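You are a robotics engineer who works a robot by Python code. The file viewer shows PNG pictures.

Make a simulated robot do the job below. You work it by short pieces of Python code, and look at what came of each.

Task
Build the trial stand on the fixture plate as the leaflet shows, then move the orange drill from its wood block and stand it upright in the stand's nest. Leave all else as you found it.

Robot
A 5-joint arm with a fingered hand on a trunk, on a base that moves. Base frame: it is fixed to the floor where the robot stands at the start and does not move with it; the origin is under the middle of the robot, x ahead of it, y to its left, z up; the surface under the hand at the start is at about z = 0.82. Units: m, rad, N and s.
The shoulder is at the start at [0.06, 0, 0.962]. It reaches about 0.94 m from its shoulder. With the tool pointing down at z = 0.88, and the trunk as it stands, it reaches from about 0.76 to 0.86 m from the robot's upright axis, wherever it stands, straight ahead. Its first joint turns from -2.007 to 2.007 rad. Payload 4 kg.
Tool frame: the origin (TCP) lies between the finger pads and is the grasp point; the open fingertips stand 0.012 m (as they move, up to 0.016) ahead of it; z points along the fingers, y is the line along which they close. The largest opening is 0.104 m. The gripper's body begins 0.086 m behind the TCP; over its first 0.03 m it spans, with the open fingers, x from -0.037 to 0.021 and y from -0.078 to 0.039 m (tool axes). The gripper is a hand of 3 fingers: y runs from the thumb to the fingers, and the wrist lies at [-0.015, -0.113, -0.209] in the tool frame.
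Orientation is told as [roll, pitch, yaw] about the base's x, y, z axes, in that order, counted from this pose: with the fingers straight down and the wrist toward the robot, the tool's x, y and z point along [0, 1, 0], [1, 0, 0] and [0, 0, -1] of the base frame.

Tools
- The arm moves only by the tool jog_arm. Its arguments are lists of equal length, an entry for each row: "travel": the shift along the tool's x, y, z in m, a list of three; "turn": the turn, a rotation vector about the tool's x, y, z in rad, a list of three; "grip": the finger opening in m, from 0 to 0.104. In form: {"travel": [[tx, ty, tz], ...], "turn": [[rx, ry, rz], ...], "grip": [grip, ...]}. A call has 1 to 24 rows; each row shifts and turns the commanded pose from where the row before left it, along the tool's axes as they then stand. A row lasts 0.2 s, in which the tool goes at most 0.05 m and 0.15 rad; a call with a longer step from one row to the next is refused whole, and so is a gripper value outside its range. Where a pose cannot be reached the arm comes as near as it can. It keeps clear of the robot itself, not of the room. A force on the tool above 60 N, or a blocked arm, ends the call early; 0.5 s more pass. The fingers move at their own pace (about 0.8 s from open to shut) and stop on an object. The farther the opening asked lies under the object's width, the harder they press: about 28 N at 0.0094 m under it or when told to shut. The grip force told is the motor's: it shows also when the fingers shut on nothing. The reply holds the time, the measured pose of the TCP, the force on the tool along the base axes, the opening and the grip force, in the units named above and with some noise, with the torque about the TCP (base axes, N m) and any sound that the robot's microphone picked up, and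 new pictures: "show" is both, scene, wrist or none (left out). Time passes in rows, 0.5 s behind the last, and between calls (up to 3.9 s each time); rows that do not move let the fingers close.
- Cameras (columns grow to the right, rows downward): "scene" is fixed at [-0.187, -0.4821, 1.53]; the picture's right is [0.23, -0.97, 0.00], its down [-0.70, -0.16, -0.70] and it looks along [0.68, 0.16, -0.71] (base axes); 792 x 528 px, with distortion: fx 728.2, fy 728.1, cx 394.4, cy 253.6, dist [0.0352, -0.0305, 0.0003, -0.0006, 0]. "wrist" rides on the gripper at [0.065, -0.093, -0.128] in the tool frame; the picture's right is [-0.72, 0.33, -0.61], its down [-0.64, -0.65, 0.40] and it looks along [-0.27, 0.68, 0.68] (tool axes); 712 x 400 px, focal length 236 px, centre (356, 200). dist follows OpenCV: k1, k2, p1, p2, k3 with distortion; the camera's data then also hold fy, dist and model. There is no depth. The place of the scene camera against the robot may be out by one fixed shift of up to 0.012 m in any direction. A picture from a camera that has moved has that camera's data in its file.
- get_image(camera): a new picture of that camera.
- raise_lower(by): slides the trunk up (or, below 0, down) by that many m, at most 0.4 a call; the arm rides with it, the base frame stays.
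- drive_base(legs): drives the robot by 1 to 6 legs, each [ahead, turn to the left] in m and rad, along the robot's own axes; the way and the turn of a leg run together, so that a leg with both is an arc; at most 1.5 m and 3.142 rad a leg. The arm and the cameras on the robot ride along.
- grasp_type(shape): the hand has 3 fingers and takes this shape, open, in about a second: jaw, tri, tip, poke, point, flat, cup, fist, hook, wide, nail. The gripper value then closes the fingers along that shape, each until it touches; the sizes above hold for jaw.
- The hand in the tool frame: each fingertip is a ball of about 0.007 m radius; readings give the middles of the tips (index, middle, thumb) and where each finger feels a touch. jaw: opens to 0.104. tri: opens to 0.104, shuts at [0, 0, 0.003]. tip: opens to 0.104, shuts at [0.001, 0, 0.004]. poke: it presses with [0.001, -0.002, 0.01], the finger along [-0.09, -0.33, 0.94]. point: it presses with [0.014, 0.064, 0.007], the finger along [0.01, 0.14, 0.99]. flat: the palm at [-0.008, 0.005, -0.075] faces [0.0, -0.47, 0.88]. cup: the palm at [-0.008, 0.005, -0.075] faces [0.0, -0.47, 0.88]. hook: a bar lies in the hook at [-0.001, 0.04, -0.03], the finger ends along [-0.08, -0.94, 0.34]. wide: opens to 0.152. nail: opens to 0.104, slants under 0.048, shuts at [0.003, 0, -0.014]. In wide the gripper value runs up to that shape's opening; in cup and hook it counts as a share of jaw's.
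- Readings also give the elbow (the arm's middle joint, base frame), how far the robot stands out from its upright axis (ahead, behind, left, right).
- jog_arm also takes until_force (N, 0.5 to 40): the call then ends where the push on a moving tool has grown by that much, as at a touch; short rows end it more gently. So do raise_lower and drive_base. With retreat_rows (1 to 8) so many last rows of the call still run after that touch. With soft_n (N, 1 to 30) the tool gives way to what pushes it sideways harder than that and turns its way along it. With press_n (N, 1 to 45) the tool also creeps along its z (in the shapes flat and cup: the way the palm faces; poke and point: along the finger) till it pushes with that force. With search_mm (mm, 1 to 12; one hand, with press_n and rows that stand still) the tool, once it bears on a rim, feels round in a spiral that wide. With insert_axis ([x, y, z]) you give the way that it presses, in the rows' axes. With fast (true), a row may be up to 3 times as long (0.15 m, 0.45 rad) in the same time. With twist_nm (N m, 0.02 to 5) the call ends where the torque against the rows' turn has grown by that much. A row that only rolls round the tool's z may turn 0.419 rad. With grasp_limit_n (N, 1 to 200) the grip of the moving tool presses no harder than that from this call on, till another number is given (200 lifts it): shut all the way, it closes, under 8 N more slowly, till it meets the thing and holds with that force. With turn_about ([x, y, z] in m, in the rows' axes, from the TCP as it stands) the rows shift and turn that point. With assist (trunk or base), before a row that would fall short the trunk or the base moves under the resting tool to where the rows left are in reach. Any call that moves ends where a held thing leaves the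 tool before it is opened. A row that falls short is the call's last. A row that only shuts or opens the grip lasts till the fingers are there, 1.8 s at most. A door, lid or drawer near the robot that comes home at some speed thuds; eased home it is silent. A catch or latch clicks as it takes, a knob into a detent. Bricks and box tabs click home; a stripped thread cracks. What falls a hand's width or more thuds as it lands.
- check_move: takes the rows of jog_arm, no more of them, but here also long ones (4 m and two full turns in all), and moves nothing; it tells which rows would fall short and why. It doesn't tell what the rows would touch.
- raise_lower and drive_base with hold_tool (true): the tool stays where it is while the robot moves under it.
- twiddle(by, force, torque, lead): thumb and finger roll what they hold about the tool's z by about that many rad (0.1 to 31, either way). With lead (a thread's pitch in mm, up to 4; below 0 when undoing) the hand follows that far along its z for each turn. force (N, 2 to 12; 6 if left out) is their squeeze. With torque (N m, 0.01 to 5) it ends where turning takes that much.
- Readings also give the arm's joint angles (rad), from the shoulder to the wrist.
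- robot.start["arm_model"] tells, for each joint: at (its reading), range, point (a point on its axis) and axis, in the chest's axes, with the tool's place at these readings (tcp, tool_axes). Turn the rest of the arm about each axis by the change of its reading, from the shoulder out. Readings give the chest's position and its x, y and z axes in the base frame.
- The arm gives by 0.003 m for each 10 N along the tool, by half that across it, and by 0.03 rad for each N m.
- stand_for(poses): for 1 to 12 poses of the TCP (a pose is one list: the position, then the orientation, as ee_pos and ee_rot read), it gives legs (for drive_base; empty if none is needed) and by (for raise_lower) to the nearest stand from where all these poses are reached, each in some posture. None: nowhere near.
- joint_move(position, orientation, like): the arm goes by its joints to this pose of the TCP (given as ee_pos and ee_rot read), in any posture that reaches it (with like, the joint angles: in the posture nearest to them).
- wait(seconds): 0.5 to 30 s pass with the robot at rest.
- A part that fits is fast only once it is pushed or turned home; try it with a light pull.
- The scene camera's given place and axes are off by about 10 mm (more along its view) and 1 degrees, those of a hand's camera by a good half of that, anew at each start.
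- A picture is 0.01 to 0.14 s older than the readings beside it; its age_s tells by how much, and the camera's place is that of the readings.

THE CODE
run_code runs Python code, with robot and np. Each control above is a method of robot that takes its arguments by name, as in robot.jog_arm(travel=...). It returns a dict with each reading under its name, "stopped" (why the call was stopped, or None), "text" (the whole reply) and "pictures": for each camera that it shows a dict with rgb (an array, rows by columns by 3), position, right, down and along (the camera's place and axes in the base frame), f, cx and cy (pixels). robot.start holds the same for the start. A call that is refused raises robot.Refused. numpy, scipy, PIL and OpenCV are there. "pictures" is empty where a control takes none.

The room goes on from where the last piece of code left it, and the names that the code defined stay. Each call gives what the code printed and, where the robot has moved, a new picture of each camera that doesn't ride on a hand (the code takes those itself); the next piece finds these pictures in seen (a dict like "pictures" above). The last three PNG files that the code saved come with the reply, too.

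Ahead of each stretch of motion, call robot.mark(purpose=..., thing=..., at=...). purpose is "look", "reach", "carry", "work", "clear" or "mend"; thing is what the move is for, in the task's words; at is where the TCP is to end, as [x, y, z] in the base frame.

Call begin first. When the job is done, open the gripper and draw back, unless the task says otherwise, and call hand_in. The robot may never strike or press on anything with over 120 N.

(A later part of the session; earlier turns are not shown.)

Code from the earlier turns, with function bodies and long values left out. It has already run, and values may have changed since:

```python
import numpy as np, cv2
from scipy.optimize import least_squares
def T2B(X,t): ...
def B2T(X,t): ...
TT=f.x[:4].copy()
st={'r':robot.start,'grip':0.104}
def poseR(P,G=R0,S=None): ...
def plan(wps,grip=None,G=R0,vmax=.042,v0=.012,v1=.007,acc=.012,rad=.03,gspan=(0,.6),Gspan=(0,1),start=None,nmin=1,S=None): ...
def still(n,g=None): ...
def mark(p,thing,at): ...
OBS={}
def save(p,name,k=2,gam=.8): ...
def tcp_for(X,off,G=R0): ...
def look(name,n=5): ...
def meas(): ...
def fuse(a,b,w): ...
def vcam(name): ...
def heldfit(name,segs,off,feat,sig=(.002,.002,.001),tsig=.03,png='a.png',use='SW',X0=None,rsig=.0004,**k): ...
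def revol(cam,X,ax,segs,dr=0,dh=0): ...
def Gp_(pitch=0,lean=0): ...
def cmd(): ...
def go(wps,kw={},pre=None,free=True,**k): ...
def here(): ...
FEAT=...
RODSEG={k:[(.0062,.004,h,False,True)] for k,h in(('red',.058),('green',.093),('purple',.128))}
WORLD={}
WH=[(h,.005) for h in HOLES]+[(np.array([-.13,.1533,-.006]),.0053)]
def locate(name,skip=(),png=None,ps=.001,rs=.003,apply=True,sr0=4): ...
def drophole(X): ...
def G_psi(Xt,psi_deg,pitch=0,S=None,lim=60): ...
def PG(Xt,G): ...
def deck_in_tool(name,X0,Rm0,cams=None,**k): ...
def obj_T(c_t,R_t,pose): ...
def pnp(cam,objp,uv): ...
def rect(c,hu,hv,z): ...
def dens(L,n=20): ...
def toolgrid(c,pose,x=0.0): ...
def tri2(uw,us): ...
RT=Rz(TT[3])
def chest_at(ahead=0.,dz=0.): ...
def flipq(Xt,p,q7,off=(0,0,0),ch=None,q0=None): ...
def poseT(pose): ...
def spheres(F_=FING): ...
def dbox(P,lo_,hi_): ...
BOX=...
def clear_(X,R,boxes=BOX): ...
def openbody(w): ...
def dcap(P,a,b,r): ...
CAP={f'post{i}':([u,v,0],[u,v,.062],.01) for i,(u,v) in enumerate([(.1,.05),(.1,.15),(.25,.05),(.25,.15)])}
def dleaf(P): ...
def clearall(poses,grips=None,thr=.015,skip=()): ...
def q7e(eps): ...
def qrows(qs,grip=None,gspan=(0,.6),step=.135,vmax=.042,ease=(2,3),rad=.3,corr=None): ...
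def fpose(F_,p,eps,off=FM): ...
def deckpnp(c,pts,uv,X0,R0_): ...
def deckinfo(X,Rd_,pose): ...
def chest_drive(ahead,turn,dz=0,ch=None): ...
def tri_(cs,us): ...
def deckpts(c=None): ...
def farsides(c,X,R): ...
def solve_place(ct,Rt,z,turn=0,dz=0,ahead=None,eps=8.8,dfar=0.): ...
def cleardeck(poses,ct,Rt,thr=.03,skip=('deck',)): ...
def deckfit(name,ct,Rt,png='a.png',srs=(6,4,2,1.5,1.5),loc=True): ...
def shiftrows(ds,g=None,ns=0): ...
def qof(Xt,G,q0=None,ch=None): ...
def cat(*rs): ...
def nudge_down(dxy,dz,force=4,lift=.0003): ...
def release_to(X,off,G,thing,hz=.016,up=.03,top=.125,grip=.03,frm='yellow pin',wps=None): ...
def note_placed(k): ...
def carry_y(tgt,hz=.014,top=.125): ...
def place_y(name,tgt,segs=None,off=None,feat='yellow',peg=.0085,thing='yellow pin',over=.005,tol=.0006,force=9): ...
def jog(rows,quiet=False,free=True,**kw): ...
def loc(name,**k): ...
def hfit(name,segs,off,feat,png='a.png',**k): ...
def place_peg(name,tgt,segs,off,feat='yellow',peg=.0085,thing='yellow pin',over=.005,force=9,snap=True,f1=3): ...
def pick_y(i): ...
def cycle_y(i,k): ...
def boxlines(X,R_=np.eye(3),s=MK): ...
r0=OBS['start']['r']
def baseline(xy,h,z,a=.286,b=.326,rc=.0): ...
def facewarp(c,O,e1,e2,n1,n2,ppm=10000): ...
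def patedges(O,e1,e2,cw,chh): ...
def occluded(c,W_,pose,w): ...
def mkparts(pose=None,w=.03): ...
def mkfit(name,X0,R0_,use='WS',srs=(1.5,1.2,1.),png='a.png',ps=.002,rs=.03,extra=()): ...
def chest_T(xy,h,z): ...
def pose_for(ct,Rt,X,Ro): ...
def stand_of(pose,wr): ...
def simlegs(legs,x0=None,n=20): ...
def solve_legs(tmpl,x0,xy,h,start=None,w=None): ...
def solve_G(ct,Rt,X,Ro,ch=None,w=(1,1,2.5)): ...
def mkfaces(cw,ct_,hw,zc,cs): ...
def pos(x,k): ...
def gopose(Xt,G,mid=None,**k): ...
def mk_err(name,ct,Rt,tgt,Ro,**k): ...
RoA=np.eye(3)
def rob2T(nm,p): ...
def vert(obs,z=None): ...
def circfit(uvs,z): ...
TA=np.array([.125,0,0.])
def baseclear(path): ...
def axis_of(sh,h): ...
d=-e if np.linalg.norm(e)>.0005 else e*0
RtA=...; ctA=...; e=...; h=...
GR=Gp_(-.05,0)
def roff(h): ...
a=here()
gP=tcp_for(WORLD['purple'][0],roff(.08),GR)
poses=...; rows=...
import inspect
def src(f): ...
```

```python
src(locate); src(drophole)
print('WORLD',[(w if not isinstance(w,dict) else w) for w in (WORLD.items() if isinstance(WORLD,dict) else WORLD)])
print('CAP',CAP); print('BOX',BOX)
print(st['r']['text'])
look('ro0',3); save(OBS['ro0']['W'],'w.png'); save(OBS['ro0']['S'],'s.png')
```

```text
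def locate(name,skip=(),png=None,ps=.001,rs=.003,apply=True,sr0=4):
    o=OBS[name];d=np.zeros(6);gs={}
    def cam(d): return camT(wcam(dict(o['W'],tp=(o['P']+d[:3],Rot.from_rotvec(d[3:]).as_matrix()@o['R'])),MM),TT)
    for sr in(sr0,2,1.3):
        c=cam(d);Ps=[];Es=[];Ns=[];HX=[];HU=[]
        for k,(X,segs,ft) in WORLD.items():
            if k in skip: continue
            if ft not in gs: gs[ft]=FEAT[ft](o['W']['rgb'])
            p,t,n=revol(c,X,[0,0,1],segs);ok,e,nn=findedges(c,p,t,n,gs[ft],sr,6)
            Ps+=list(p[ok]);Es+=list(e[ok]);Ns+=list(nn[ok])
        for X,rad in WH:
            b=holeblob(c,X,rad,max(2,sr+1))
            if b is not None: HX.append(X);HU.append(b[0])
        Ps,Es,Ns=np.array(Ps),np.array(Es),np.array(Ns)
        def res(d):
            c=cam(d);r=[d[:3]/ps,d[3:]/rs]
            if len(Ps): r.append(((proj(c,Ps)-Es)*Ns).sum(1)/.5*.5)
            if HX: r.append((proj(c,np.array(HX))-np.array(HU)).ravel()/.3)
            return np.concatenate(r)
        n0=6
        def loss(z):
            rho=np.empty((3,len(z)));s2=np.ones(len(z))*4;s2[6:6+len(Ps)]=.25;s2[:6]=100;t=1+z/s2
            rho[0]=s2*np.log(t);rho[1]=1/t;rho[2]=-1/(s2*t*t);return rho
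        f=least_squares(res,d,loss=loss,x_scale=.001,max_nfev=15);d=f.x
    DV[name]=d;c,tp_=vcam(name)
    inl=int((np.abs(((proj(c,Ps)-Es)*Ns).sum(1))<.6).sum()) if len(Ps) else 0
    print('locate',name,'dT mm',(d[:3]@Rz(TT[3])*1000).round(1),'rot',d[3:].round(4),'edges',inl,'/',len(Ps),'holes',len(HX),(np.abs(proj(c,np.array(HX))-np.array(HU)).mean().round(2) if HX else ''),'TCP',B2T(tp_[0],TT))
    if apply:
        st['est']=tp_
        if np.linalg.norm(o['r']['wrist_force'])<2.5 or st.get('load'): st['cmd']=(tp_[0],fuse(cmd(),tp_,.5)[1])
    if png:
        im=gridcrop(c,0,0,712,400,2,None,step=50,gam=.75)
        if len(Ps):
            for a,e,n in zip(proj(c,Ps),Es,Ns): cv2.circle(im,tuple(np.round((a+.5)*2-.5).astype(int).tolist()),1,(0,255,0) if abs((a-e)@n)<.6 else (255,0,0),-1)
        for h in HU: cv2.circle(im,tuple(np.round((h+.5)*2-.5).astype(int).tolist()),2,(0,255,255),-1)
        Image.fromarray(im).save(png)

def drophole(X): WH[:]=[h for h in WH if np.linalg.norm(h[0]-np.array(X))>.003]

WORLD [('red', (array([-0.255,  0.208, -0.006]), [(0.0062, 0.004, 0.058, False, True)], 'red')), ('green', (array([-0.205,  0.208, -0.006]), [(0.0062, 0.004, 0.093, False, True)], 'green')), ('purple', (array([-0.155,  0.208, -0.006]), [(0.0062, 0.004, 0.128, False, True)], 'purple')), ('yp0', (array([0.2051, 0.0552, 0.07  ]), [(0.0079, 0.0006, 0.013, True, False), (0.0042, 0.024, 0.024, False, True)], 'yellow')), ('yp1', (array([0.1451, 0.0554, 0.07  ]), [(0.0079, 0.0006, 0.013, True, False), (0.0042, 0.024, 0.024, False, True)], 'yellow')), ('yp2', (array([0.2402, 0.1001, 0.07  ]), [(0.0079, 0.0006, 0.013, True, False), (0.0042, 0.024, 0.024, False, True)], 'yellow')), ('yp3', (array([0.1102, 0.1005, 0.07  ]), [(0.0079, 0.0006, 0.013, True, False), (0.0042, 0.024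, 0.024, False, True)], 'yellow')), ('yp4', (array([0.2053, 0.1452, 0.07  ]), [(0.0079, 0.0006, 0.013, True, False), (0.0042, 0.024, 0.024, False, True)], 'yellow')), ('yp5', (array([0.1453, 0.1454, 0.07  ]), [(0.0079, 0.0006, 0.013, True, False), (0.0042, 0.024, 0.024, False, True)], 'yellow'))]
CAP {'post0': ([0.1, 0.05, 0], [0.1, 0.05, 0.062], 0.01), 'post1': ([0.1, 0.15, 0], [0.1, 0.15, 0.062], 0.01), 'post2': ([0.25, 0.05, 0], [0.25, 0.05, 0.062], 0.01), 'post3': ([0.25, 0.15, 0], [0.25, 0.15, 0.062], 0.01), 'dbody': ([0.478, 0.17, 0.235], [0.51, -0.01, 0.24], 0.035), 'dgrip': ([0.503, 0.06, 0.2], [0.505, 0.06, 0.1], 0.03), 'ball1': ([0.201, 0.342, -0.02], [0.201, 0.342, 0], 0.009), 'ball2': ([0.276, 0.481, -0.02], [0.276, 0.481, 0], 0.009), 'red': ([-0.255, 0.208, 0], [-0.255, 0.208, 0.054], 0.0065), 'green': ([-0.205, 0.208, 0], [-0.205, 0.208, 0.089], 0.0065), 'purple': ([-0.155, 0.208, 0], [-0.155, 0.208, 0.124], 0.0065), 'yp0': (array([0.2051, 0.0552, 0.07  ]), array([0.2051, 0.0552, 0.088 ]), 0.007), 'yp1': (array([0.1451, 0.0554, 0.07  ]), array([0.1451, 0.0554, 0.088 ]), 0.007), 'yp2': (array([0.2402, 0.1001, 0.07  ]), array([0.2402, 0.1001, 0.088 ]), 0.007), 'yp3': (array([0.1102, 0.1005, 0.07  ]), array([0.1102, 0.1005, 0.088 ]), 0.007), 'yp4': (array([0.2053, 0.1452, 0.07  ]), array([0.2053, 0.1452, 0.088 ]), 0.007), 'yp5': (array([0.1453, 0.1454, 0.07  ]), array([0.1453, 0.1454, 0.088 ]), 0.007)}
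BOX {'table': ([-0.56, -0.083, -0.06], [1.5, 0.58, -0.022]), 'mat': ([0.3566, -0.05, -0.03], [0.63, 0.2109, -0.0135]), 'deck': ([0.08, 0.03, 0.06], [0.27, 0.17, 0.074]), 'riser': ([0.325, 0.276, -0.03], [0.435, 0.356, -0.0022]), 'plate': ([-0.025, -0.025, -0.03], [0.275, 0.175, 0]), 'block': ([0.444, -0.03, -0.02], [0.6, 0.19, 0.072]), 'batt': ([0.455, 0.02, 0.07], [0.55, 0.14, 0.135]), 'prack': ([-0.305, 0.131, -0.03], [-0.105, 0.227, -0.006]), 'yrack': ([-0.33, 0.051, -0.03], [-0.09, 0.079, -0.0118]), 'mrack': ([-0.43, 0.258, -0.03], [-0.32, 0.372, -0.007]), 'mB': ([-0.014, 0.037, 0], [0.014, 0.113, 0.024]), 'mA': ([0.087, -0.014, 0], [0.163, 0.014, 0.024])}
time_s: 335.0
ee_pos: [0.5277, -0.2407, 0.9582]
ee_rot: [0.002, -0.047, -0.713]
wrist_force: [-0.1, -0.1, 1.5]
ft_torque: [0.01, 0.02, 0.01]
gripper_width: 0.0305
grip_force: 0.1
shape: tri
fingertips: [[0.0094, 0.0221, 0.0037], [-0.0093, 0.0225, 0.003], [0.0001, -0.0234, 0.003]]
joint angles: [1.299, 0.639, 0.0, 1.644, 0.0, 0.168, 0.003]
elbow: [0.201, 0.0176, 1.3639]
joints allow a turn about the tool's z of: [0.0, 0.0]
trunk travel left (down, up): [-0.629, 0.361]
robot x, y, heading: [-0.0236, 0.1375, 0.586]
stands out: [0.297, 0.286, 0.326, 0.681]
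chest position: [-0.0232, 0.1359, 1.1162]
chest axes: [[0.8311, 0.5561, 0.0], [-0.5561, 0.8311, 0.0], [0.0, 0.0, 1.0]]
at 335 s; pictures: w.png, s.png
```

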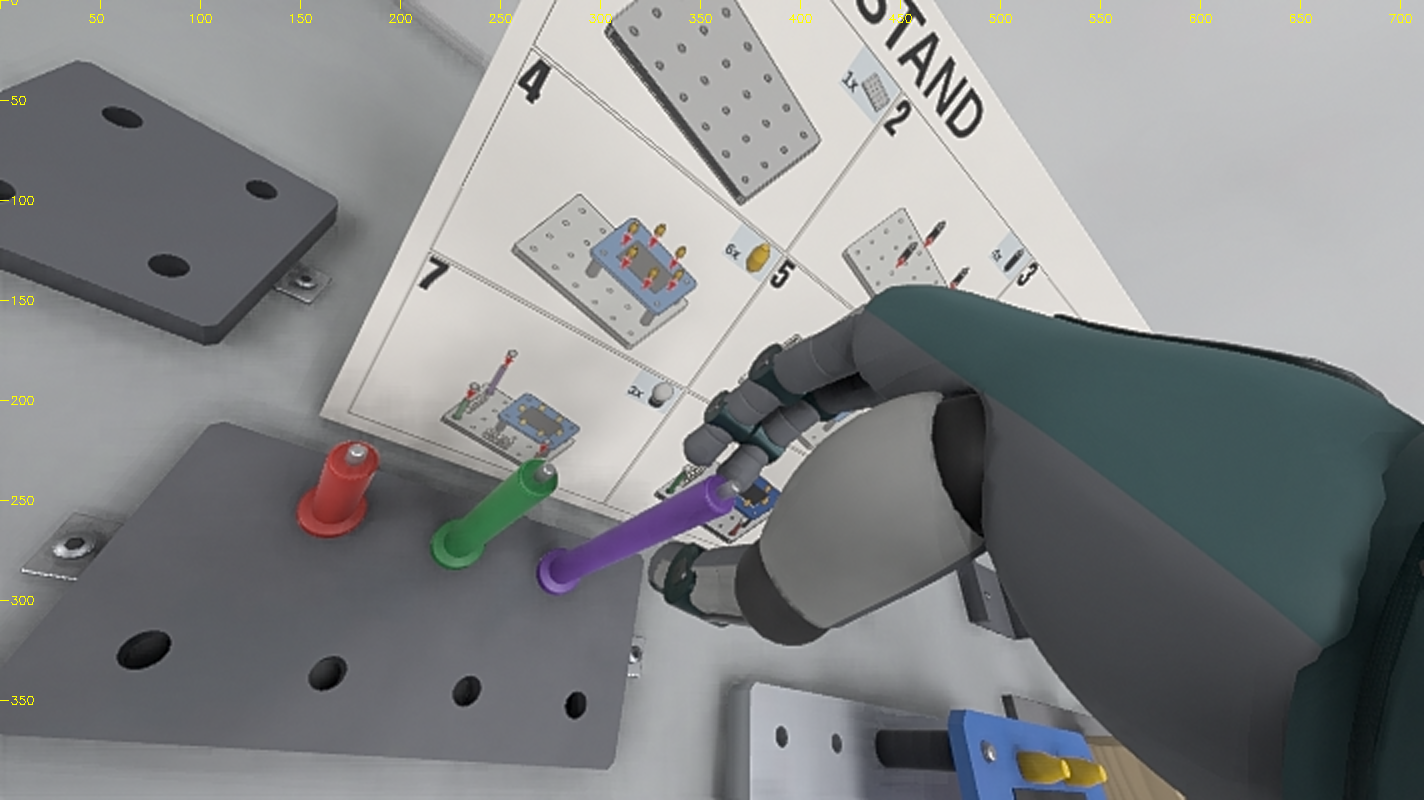

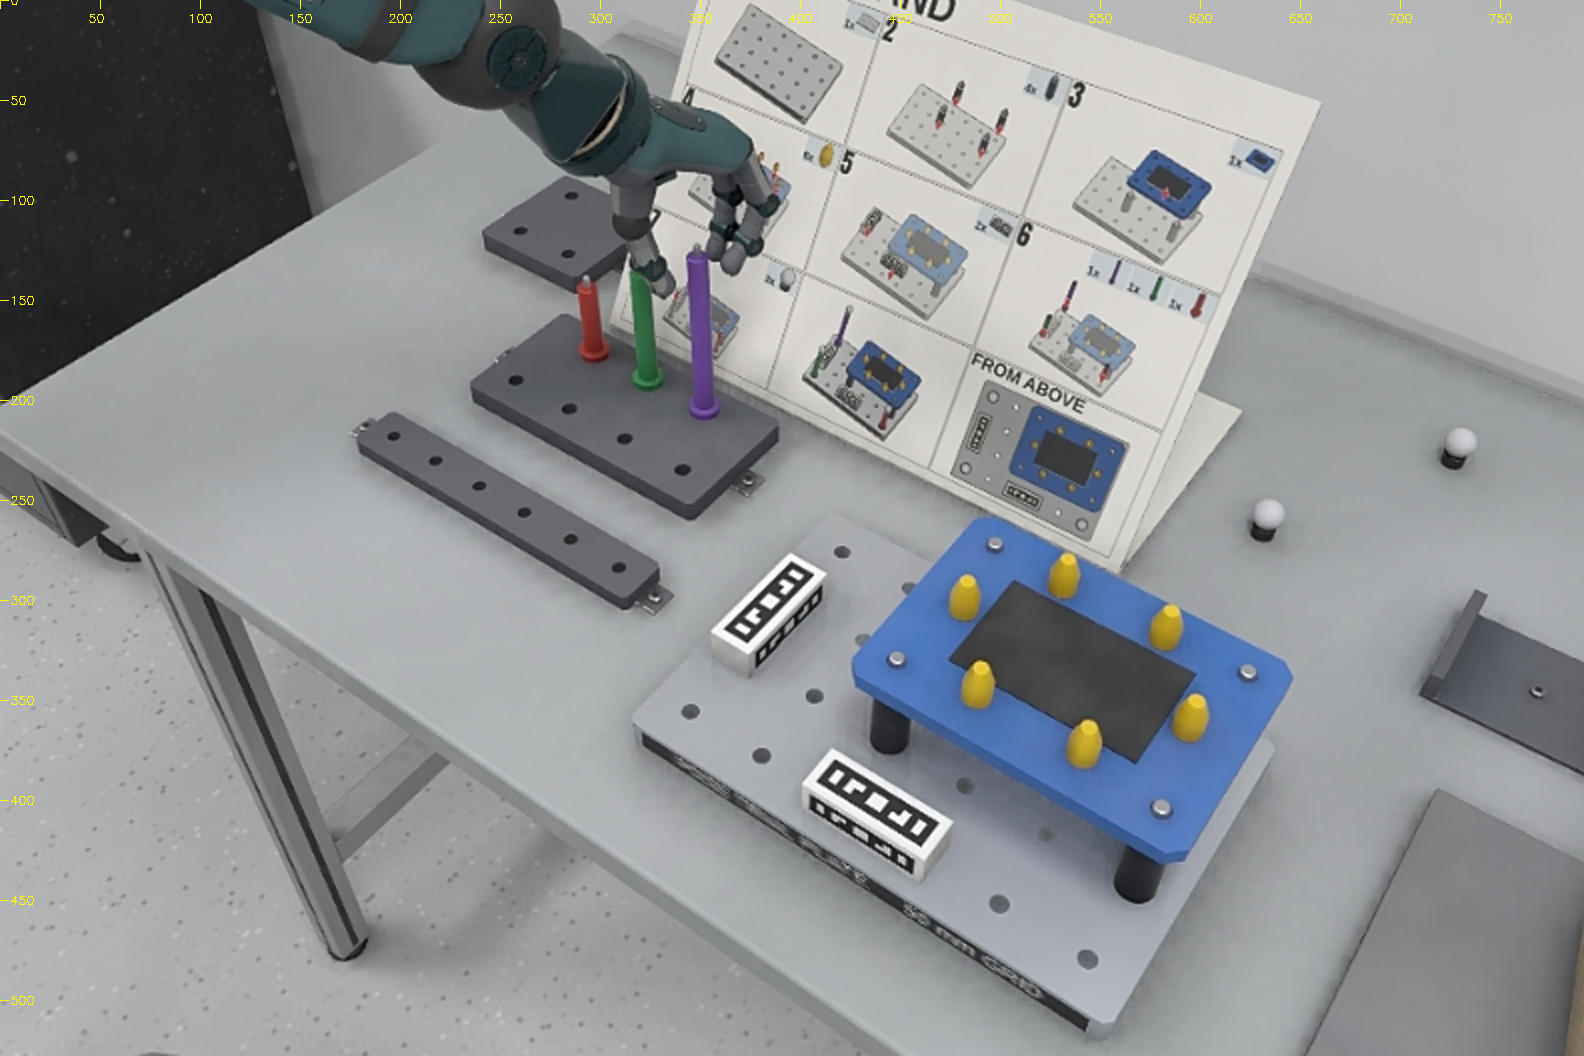

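```python
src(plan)
rows,poses=plan([gP],G=GR,start=cmd(),v0=.012,v1=.006)
print(len(rows['grip']), clearall(poses,rows['grip'],.02))
print(B2T(cmd()[0],TT), here(), roff(.08))
print(WH)
```

```text
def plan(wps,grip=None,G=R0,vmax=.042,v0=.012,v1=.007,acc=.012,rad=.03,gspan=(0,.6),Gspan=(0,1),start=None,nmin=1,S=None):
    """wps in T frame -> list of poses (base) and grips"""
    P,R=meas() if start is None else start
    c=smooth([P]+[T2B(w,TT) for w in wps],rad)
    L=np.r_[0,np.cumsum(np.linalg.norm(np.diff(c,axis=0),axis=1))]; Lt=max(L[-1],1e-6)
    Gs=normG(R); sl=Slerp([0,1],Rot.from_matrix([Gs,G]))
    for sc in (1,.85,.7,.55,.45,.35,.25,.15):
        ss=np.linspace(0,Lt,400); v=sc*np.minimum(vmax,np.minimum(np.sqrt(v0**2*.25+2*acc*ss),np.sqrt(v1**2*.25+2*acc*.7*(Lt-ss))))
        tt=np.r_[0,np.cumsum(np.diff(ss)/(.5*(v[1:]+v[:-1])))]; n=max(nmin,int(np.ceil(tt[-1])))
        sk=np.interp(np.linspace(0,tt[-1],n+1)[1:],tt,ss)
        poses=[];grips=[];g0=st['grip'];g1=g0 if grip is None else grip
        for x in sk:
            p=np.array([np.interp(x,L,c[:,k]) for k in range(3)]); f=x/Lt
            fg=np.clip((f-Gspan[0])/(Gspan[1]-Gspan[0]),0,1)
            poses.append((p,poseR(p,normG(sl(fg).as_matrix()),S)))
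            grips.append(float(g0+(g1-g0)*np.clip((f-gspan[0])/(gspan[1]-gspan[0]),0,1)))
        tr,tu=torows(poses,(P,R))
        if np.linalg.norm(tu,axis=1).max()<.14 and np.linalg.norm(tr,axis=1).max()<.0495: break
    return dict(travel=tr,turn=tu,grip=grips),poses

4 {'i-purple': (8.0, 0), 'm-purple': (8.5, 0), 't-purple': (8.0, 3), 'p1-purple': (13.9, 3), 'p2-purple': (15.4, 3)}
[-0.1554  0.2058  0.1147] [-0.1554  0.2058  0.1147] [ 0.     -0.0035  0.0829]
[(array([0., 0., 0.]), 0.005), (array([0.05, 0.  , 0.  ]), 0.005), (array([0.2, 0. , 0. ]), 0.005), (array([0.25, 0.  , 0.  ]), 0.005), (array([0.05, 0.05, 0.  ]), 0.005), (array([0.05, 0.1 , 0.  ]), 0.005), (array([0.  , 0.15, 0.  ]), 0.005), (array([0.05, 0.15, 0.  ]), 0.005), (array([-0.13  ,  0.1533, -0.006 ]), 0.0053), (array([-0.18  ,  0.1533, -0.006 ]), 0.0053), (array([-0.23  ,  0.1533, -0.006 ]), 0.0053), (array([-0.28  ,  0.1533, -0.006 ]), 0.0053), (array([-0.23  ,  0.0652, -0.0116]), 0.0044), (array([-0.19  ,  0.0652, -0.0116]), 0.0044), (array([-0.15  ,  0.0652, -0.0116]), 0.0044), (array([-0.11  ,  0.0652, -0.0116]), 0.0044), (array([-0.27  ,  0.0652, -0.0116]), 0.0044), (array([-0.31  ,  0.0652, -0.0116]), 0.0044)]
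at 335 s; pictures: none, as the robot has not moved
```

```python
mark('reach','purple rod',gP)
rows,poses=plan([gP],G=GR,start=cmd(),v0=.012,v1=.006)
r=jog(rows)
r=jog(cat(still(1,.016),still(1,0.0)),free=False,grasp_limit_n=9)
print(r['text'])
WORLD.pop('purple');CAP.pop('purple')
loc('rg0',apply=False)
x=hfit('rg0',[(0.006,0.004,0.128,False,True)],roff(.083),'purple')
```

```text
t 336.2 stop None T [-0.1555  0.2066  0.0786] tilt [ 0.002 -0.046] F [0.7, 0.4, 0.2] w 0.0305 0.1
    meas-plan [-0.3 -1.   2. ] [ 0.005  0.002 -0.003]
t 337.9 stop None T [-0.1555  0.2066  0.0789] tilt [ 0.002 -0.045] F [0.3, 0.6, 0.6] w 0.0106 6.1
    mean force: [-0.08, -0.22, 0.12]
    touch: [[0.005, 0.0056, 0.0039], [-0.0048, 0.0071, 0.0021], [0.0007, -0.0059, 0.0017]]
    meas-plan [-0.  -0.1  0.4] [ 0.003  0.001 -0.002]
time_s: 337.9
ee_pos: [0.5286, -0.2415, 0.922]
ee_rot: [0.002, -0.044, -0.713]
wrist_force: [0.3, 0.6, 0.6]
mean force: [-0.08, -0.22, 0.12]
ft_torque: [-0.02, -0.02, -0.01]
gripper_width: 0.0106
grip_force: 6.1
shape: tri
fingertips: [[0.008, 0.0103, 0.0039], [-0.0078, 0.0111, 0.0029], [0.0001, -0.0111, 0.0026]]
touch: [[0.005, 0.0056, 0.0039], [-0.0048, 0.0071, 0.0021], [0.0007, -0.0059, 0.0017]]
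joint angles: [1.299, 0.705, 0.0, 1.651, 0.0, 0.093, 0.003]
elbow: [0.2125, 0.0097, 1.3492]
joints allow a turn about the tool's z of: [0.0, 0.0]
trunk travel left (down, up): [-0.629, 0.361]
robot x, y, heading: [-0.0236, 0.1375, 0.586]
stands out: [0.298, 0.286, 0.326, 0.674]
chest position: [-0.0231, 0.1359, 1.1162]
chest axes: [[0.8311, 0.5561, 0.0], [-0.5561, 0.8311, 0.0001], [0.0, -0.0001, 1.0]]
locate rg0 dT mm [ 0.4 -0.   0.1] rot [ 0.0037 -0.0021 -0.0005] edges 66 / 136 holes 6 0.13 TCP [-0.1551  0.2066  0.079 ]
fit [-0.1547  0.2073 -0.0059  0.0026  0.0018  0.0007  0.0002] sd [0.0001 0.0001 0.001  0.0014 0.0013] in tool [-0.0006 -0.003   0.0849] n [121, 91]
fit [-0.1547  0.2073 -0.0058  0.0026  0.0016  0.0007  0.    ] sd [0.0001 0.0001 0.0009 0.0014 0.0013] in tool [-0.0006 -0.003   0.0847] n [121, 91]
at 338 s; pictures: scene, a.png
```

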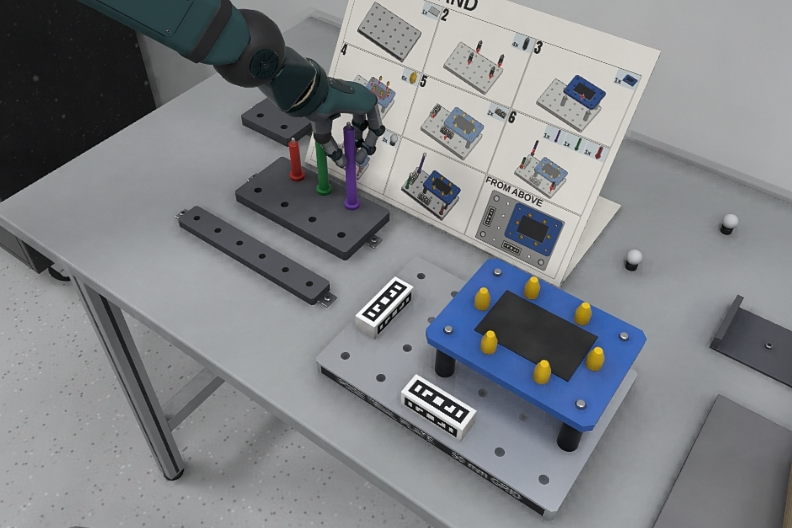

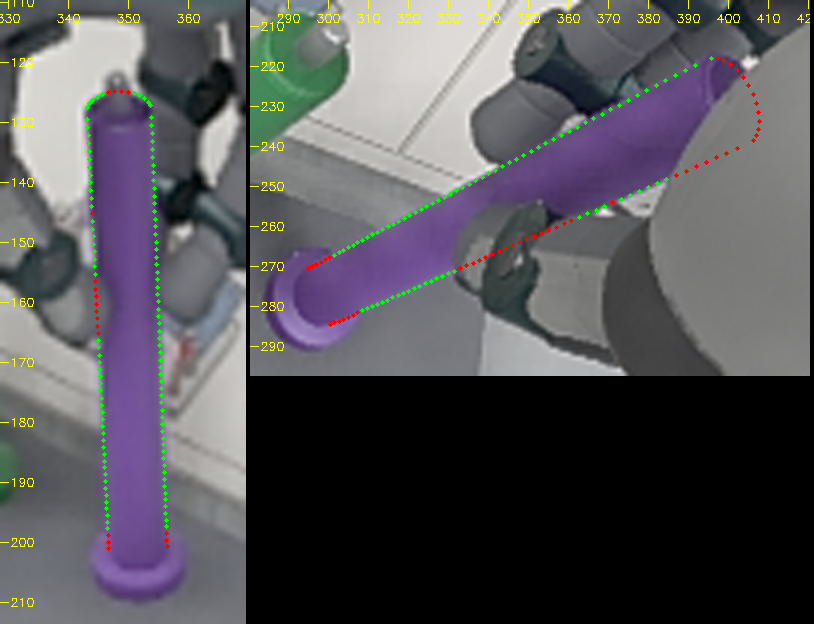

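```python
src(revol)
for rf in (.009,.0095,.010):
  for hf in (.003,.004):
    segs=[(rf,0.0,hf,True,False),(0.0065,hf+.002,0.128,False,True)]
    print(rf,hf); x=hfit('rg0',segs,roff(.083),'purple')
x=hfit('rg0',[(.0095,0.0,.004,True,False),(0.0065,.006,0.128,False,True)],roff(.083),'purple')
```

```text
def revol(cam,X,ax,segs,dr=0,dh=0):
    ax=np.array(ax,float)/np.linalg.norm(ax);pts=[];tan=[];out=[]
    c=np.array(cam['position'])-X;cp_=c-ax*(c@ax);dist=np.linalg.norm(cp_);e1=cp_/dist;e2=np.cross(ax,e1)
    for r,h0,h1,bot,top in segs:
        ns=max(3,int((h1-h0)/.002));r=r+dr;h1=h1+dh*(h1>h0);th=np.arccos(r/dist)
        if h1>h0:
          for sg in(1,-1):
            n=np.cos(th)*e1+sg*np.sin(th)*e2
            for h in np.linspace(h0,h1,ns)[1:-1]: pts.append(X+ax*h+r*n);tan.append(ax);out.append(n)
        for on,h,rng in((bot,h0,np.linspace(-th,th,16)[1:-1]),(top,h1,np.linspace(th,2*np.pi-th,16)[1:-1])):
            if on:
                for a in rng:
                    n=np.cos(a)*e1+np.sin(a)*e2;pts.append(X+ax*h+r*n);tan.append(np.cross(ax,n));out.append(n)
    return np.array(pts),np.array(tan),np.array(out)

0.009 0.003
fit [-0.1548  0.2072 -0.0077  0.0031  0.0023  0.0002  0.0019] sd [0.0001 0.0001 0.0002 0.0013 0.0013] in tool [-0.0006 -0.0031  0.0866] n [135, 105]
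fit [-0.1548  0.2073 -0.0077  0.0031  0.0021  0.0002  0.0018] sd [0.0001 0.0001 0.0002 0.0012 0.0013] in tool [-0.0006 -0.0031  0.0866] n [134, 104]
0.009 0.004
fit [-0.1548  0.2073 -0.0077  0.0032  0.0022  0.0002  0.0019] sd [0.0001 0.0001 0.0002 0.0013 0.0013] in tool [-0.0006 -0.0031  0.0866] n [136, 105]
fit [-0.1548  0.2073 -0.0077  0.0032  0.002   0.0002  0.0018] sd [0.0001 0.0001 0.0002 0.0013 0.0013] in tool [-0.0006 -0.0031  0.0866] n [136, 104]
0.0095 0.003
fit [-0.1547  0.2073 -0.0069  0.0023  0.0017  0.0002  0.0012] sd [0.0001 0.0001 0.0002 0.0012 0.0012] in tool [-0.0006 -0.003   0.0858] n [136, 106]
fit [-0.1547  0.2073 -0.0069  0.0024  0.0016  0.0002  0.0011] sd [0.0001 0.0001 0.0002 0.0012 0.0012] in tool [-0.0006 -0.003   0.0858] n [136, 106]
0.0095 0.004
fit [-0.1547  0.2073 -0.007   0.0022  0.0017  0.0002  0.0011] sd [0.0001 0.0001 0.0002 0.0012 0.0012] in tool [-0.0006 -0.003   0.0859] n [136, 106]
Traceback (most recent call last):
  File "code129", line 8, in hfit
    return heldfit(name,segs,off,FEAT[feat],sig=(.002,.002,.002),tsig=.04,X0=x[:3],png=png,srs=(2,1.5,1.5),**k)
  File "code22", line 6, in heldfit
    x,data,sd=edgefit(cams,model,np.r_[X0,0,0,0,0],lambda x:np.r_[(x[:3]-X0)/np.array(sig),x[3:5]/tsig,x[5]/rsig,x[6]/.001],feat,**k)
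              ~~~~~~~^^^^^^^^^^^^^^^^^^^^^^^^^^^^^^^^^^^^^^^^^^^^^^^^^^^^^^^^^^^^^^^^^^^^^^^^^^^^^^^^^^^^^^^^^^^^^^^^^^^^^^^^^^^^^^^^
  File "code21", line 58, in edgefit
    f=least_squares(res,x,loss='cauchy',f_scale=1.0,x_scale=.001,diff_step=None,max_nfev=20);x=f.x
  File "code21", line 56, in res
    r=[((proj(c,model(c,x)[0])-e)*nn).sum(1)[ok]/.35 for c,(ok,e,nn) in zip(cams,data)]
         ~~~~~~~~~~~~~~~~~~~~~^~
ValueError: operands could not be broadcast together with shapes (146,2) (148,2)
at 338 s; pictures: a.png
```

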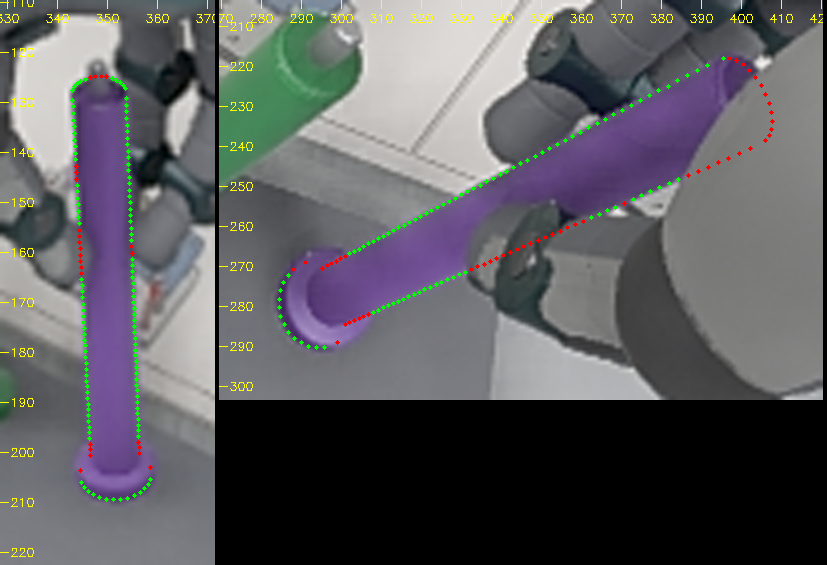

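```python
def rseg(top): return [(.0102,0.0,0.0,True,False),(0.0066,.006,top,False,True)]
RS={'purple':rseg(.128),'green':rseg(.093),'red':rseg(.058)}
x=hfit('rg0',RS['purple'],roff(.083),'purple')
P,R=vcam('rg0')[1];offR=R.T@(T2B(x[:3],TT)-P);print(offR)
tgt=np.array([0,.15,0]);hov=tcp_for(tgt+[0,0,.022],offR,GR);a=here();print(a,hov)
wps=[a+[0,0,.045],[-.06,.165,a[2]+.05],hov+[-.004,0,.02],hov]
rows,poses=plan(wps,G=GR,start=cmd(),rad=.02,v0=.008,v1=.006)
print(len(rows['grip']),clearall(poses,[.011]*len(poses),.02))
for p,R_ in poses: print(B2T(p+R_@offR,TT))
```

```text
fit [-0.1546  0.2074 -0.006   0.0015  0.001   0.0001  0.0003] sd [0.0001 0.0001 0.0002 0.0012 0.0012] in tool [-0.0007 -0.0029  0.0849] n [135, 105]
fit [-0.1546  0.2074 -0.006   0.0014  0.001   0.0001  0.0003] sd [0.0001 0.0001 0.0002 0.0012 0.0012] in tool [-0.0007 -0.0029  0.0849] n [135, 105]
[-0.0007 -0.0029  0.0849]
[-0.1554  0.2067  0.0784] [-0.0013  0.1492  0.107 ]
9 {}
[-0.1545  0.2076  0.0029]
[-0.1541  0.2075  0.0235]
[-0.1326  0.1981  0.0396]
[-0.0958  0.182   0.0415]
[-0.0609  0.1673  0.0431]
[-0.0321  0.1581  0.0428]
[-0.0109  0.1522  0.0394]
[-0.0019  0.1502  0.0285]
[0.    0.15  0.022]
at 338 s; pictures: a.png
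```

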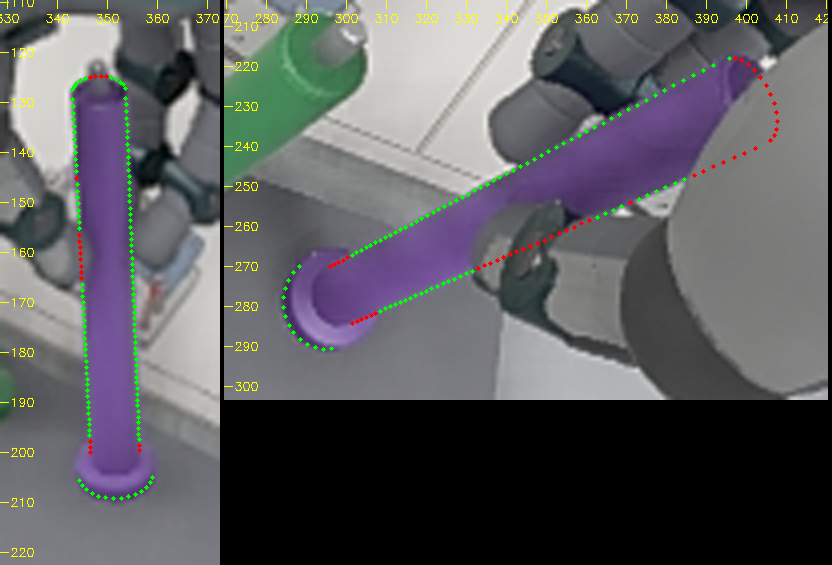

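```python
hov=tcp_for(tgt+[0,0,.024],offR,GR)
mark('carry','purple rod',tcp_for(tgt,offR,GR))
wps=[a+[0,0,.05],[-.06,.165,a[2]+.053],hov+[-.004,0,.02],hov]
r=go(wps,G=GR,rad=.02,v0=.006,v1=.006,acc=.008,kw=dict(grasp_limit_n=11))
WH.append((np.array([-.1546,.2074,-.006]),.0053))
loc('rp0');x=hfit('rp0',RS['purple'],offR,'purple')
save(OBS['rp0']['W'],'w.png')
```

```text
t 340.6 stop None T [-0.0002  0.1502  0.1089] tilt [-0.001 -0.052] F [1.1, 0.6, -1.4] w 0.0084 7.3
    touch: [[0.004, 0.0064, 0.0033], [-0.0062, 0.0064, 0.0031], [0.0004, -0.0048, 0.0031]]
    meas-plan [ 1.3  1.1 -0.1] [-0.002 -0.     0.002]
locate rp0 dT mm [-0.  -0.1 -0.2] rot [ 0.0005  0.0004 -0.0018] edges 136 / 144 holes 4 0.24 TCP [-0.0003  0.1501  0.1086]
fit [ 0.0021  0.1484  0.0233 -0.0064  0.0312 -0.      0.0012] sd [0.0001 0.0001 0.0002 0.0012 0.0011] in tool [-0.0029 -0.0045  0.0852] n [131, 105]
fit [ 0.0021  0.1484  0.0233 -0.0065  0.0312 -0.      0.0008] sd [0.0001 0.0001 0.0002 0.0012 0.0011] in tool [-0.0029 -0.0045  0.0852] n [132, 105]
at 341 s; pictures: scene, a.png, w.png
```

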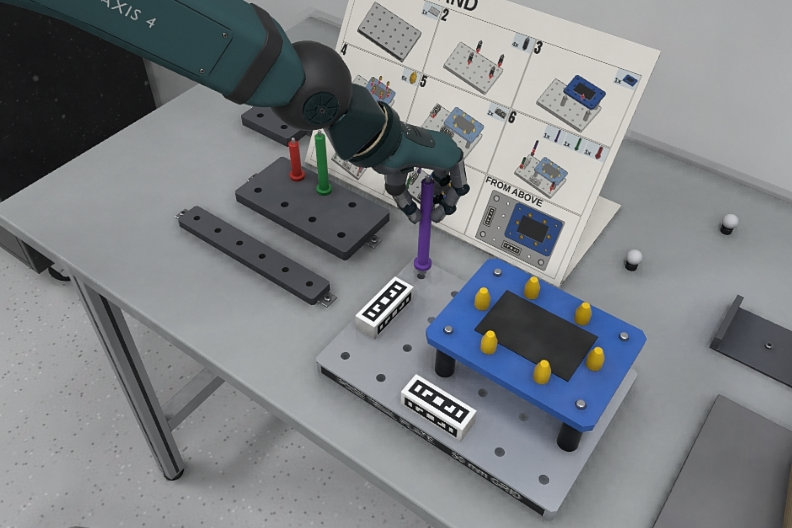

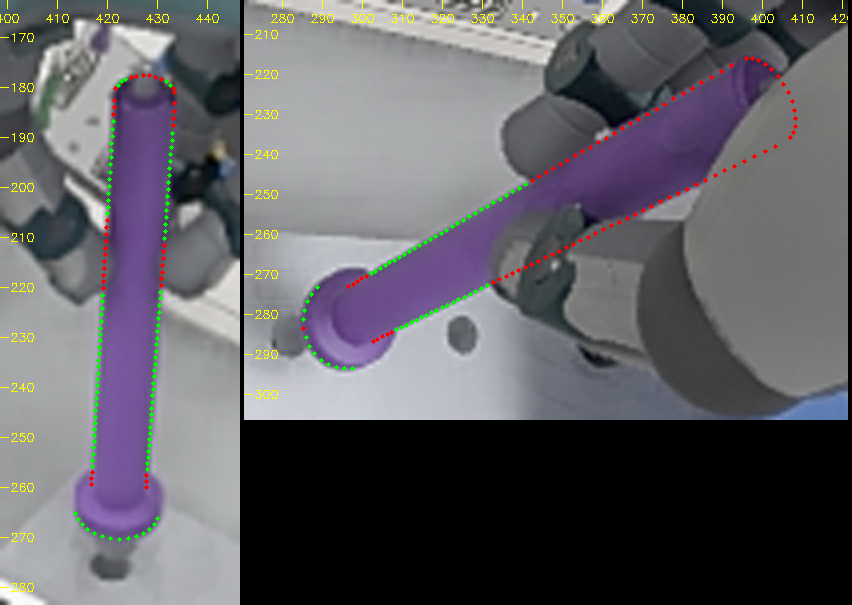

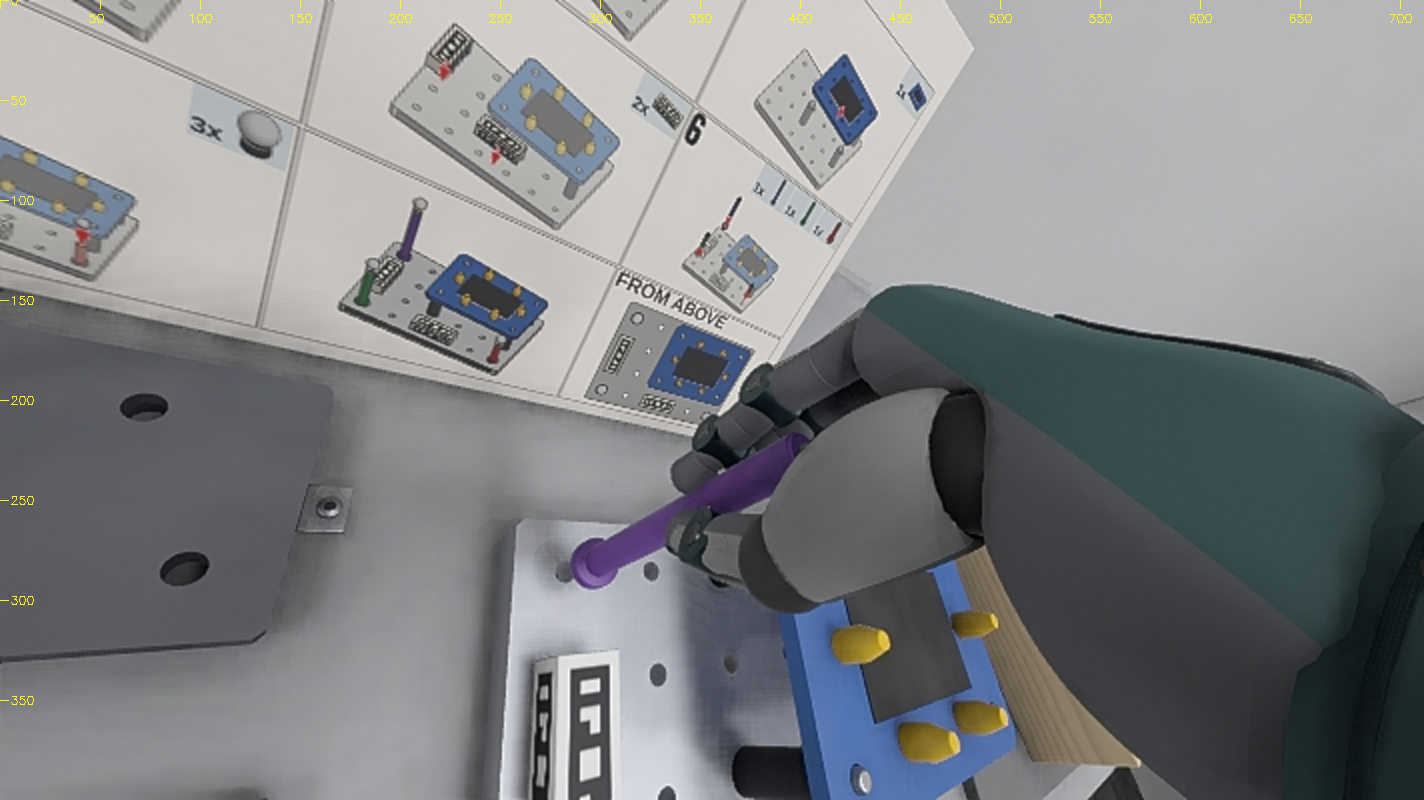

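```python
def upright(name,x,tgt):
    P,R=vcam(name)[1];off=R.T@(T2B(x[:3],TT)-P);ax=np.array([x[3],x[4],1.]);at=R.T@(RT@ax)/np.linalg.norm(ax)
    def res(p):
        G=Gp_(*p);Pt=T2B(tcp_for(tgt,off,G),TT);return (poseR(Pt,G)@at)[:2]
    f=least_squares(res,[-.05,0]);return Gp_(*f.x),off,f.x
Gu,offR,pp=upright('rp0',x,tgt);print(pp,offR)
hov=tcp_for(tgt+[0,0,.018],offR,Gu);print(here(),hov)
r=go([hov],G=Gu,v0=.004,v1=.004,nmin=2)
loc('rp1');x=hfit('rp1',RS['purple'],offR,'purple')
```

```text
[-0.0738  0.0216] [-0.0029 -0.0045  0.0852]
[-0.0003  0.1501  0.1086] [-0.0018  0.1491  0.1034]
t 341.4 stop None T [-0.002   0.149   0.1038] tilt [ 0.025 -0.074] F [-0.1, 0.3, 0.0] w 0.0084 7.7
    touch: [[0.0046, 0.006, 0.0037], [-0.0058, 0.0077, 0.0023], [0.0002, -0.0052, 0.0031]]
    meas-plan [-0.2 -0.1  0.6] [ 0.002 -0.003 -0.005]
locate rp1 dT mm [ 0. -0. -0.] rot [ 0.0022  0.     -0.0027] edges 131 / 144 holes 4 0.25 TCP [-0.002   0.149   0.1037]
fit [-0.0006  0.15    0.0184  0.0052 -0.0003  0.      0.0011] sd [0.0001 0.0001 0.0002 0.0012 0.0011] in tool [-0.0029 -0.0045  0.0852] n [131, 105]
fit [-0.0005  0.15    0.0184  0.005  -0.0002  0.      0.0011] sd [0.0001 0.0001 0.0002 0.0012 0.0011] in tool [-0.0029 -0.0045  0.0852] n [131, 105]
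at 341 s; pictures: scene, a.png
```

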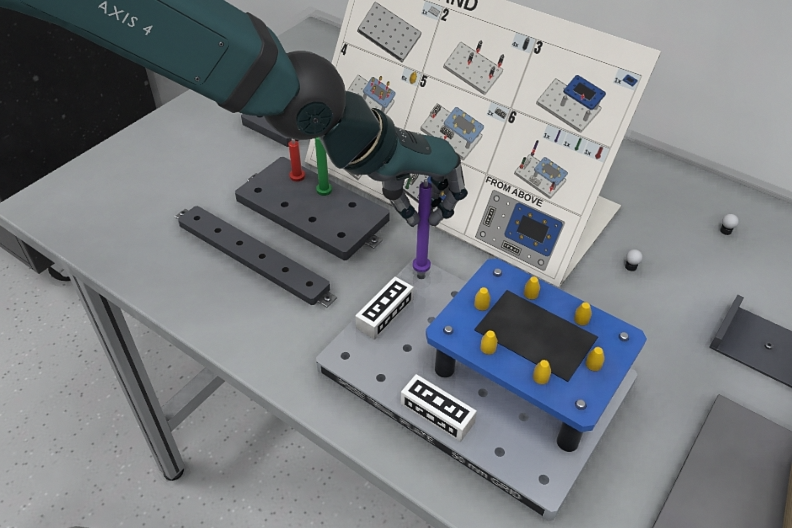

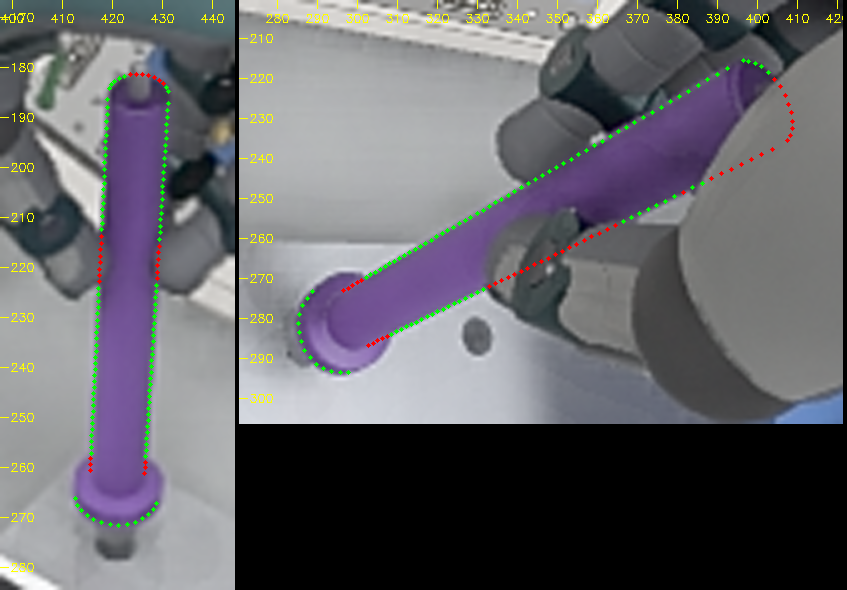

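```python
d=tgt-x[:3];h=x[2]
mark('work','purple rod',here()+[d[0],d[1],-h])
zs=np.linspace(0,-h+.002,7)[1:]
r=jog(shiftrows([[d[0],d[1],z] for z in zs]),free=False,until_force=3)
loc('rp2',apply=False);x=hfit('rp2',RS['purple'],offR,'purple')
```

```text
t 342.9 stop None T [-0.0007  0.1488  0.0866] tilt [ 0.026 -0.071] F [-0.3, -0.9, -0.5] w 0.0068 8.1
    touch: [[0.0039, 0.0057, 0.0048], [-0.006, 0.0076, 0.0034], [-0.0011, -0.0052, 0.0029]]
    meas-plan [ 0.7 -0.3 -0.8] [ 0.003 -0.001 -0.001]
locate rp2 dT mm [-0.4  0.7  0.4] rot [ 0.0018 -0.0005 -0.0025] edges 124 / 126 holes 2 0.06 TCP [-0.0011  0.1494  0.087 ]
fit [-0.0005  0.1503  0.0021  0.0153 -0.0032 -0.      0.0003] sd [0.0001 0.0001 0.0003 0.0012 0.0012] in tool [-0.0024 -0.0049  0.0847] n [132, 104]
fit [-0.0005  0.1503  0.0021  0.0154 -0.0033 -0.      0.0003] sd [0.0001 0.0001 0.0003 0.0012 0.0012] in tool [-0.0024 -0.0049  0.0847] n [132, 104]
at 343 s; pictures: scene, a.png
```

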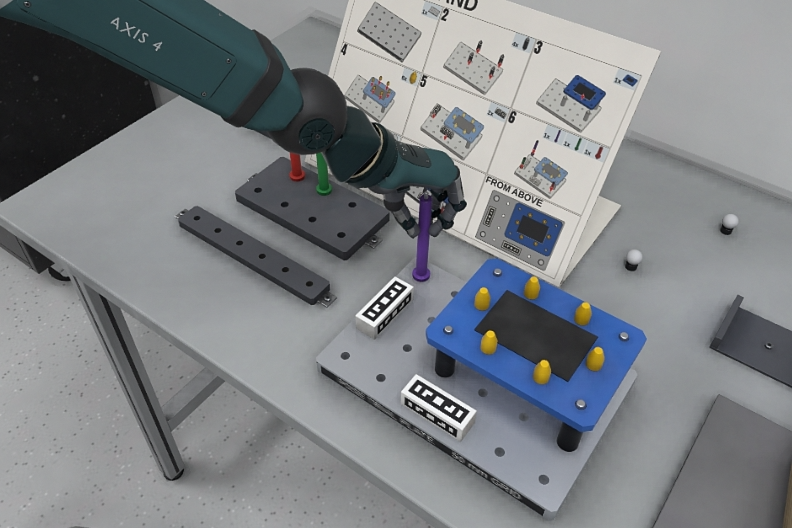

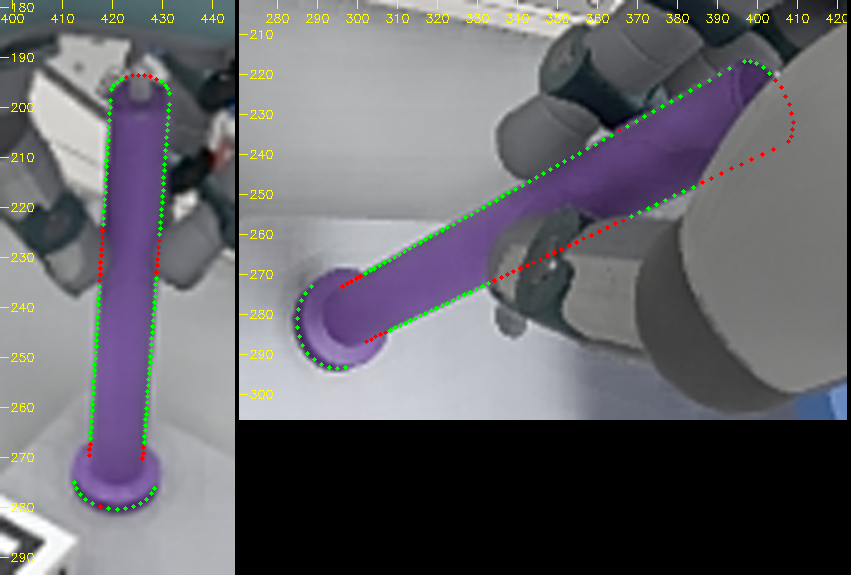

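```python
r=jog(shiftrows([[-.0004,0,z] for z in (-.002,-.004,-.006)]),free=False,until_force=7)
print([l for l in r['text'].split('\n') if 'heard' in l])
loc('rp3',apply=False);x=hfit('rp3',RS['purple'],offR,'purple')
```

```text
t 344.3 stop stopped in row 3: the force on the tool changed by as much as was asked; the commanded pose now lies on the row's line, as far along as the tool got T [-0.0012  0.1502  0.0859] tilt [ 0.026 -0.073] F [-1.1, 0.0, 1.8] w 0.0074 11.1
    touch: [[0.0054, 0.0042, 0.0031], [-0.0063, 0.006, 0.0037], [-0.0002, -0.0059, 0.003]]
    stopped in row 3: the force on the tool changed by as much as was asked; the commanded pose now lies on the row's line, as far along as the tool got
    meas-plan [0.6 1.2 4.6] [ 0.002 -0.002 -0.002]
[]
locate rp3 dT mm [ 0.3 -0.5 -0.4] rot [ 0.0018 -0.0003 -0.0023] edges 122 / 125 holes 2 0.04 TCP [-0.001   0.1497  0.0855]
fit [-0.0002  0.1504  0.0014  0.0117  0.0043 -0.      0.0001] sd [0.0001 0.0001 0.0003 0.0011 0.0011] in tool [-0.0025 -0.005   0.0839] n [133, 106]
fit [-0.0002  0.1504  0.0014  0.0118  0.0043 -0.      0.0001] sd [0.0001 0.0001 0.0002 0.0011 0.0011] in tool [-0.0025 -0.005   0.0839] n [133, 106]
at 344 s; pictures: scene, a.png
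```

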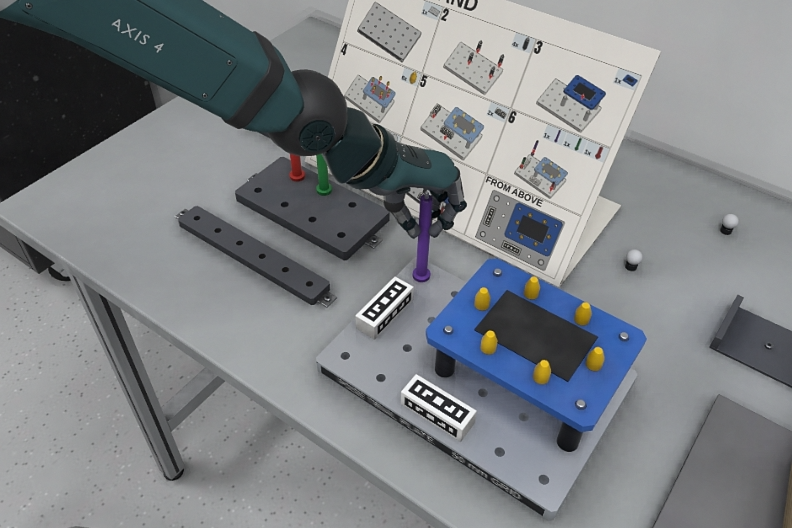

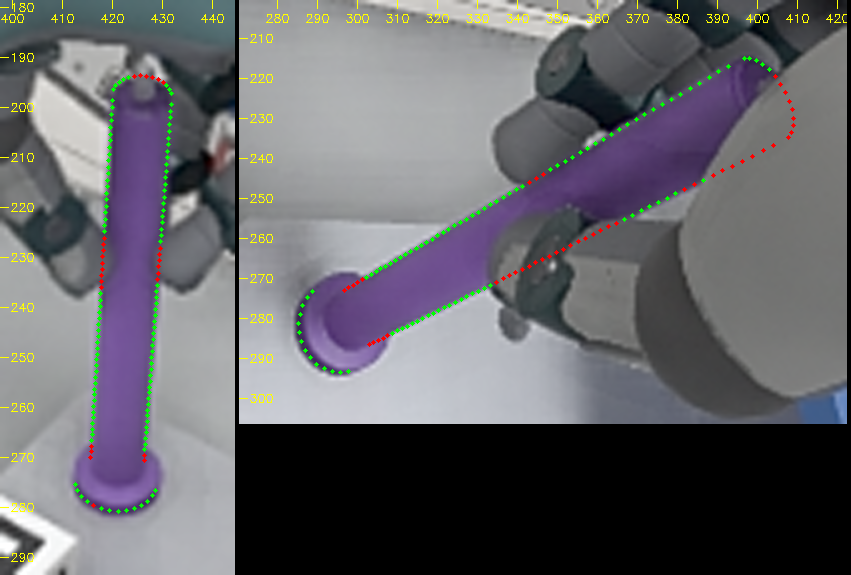

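```python
r=jog(cat(still(2,0.0),shiftrows([[0,0,z] for z in (-.002,-.004,-.006,-.008)],g=0.0)),free=False,until_force=13,grasp_limit_n=18)
print([l for l in r['text'].split('\n') if 'heard' in l])
loc('rp4',apply=False);x=hfit('rp4',RS['purple'],offR,'purple')
```

```text
t 345.7 stop None T [-0.0015  0.1485  0.0826] tilt [ 0.026 -0.077] F [-1.0, 1.4, 14.2] w 0.0075 17.7
    touch: [[0.0051, 0.0046, 0.0029], [-0.0061, 0.0072, 0.0032], [0.0004, -0.0046, 0.002]]
    meas-plan [-0.1 -1.9  5.6] [-0.003 -0.002 -0.001]
[]
locate rp4 dT mm [0.1 1.1 1.2] rot [ 0.0012 -0.0004 -0.0013] edges 123 / 124 holes 2 0.09 TCP [-0.0013  0.1496  0.0838]
fit [-0.0001  0.1503  0.0013  0.0085  0.0076 -0.      0.0001] sd [0.0001 0.0001 0.0003 0.0013 0.0011] in tool [-0.0029 -0.005   0.0822] n [129, 105]
fit [-0.0001  0.1503  0.0014  0.0085  0.0077 -0.      0.0001] sd [0.0001 0.0001 0.0002 0.0013 0.0011] in tool [-0.0029 -0.005   0.0822] n [129, 105]
at 346 s; pictures: scene, a.png
```

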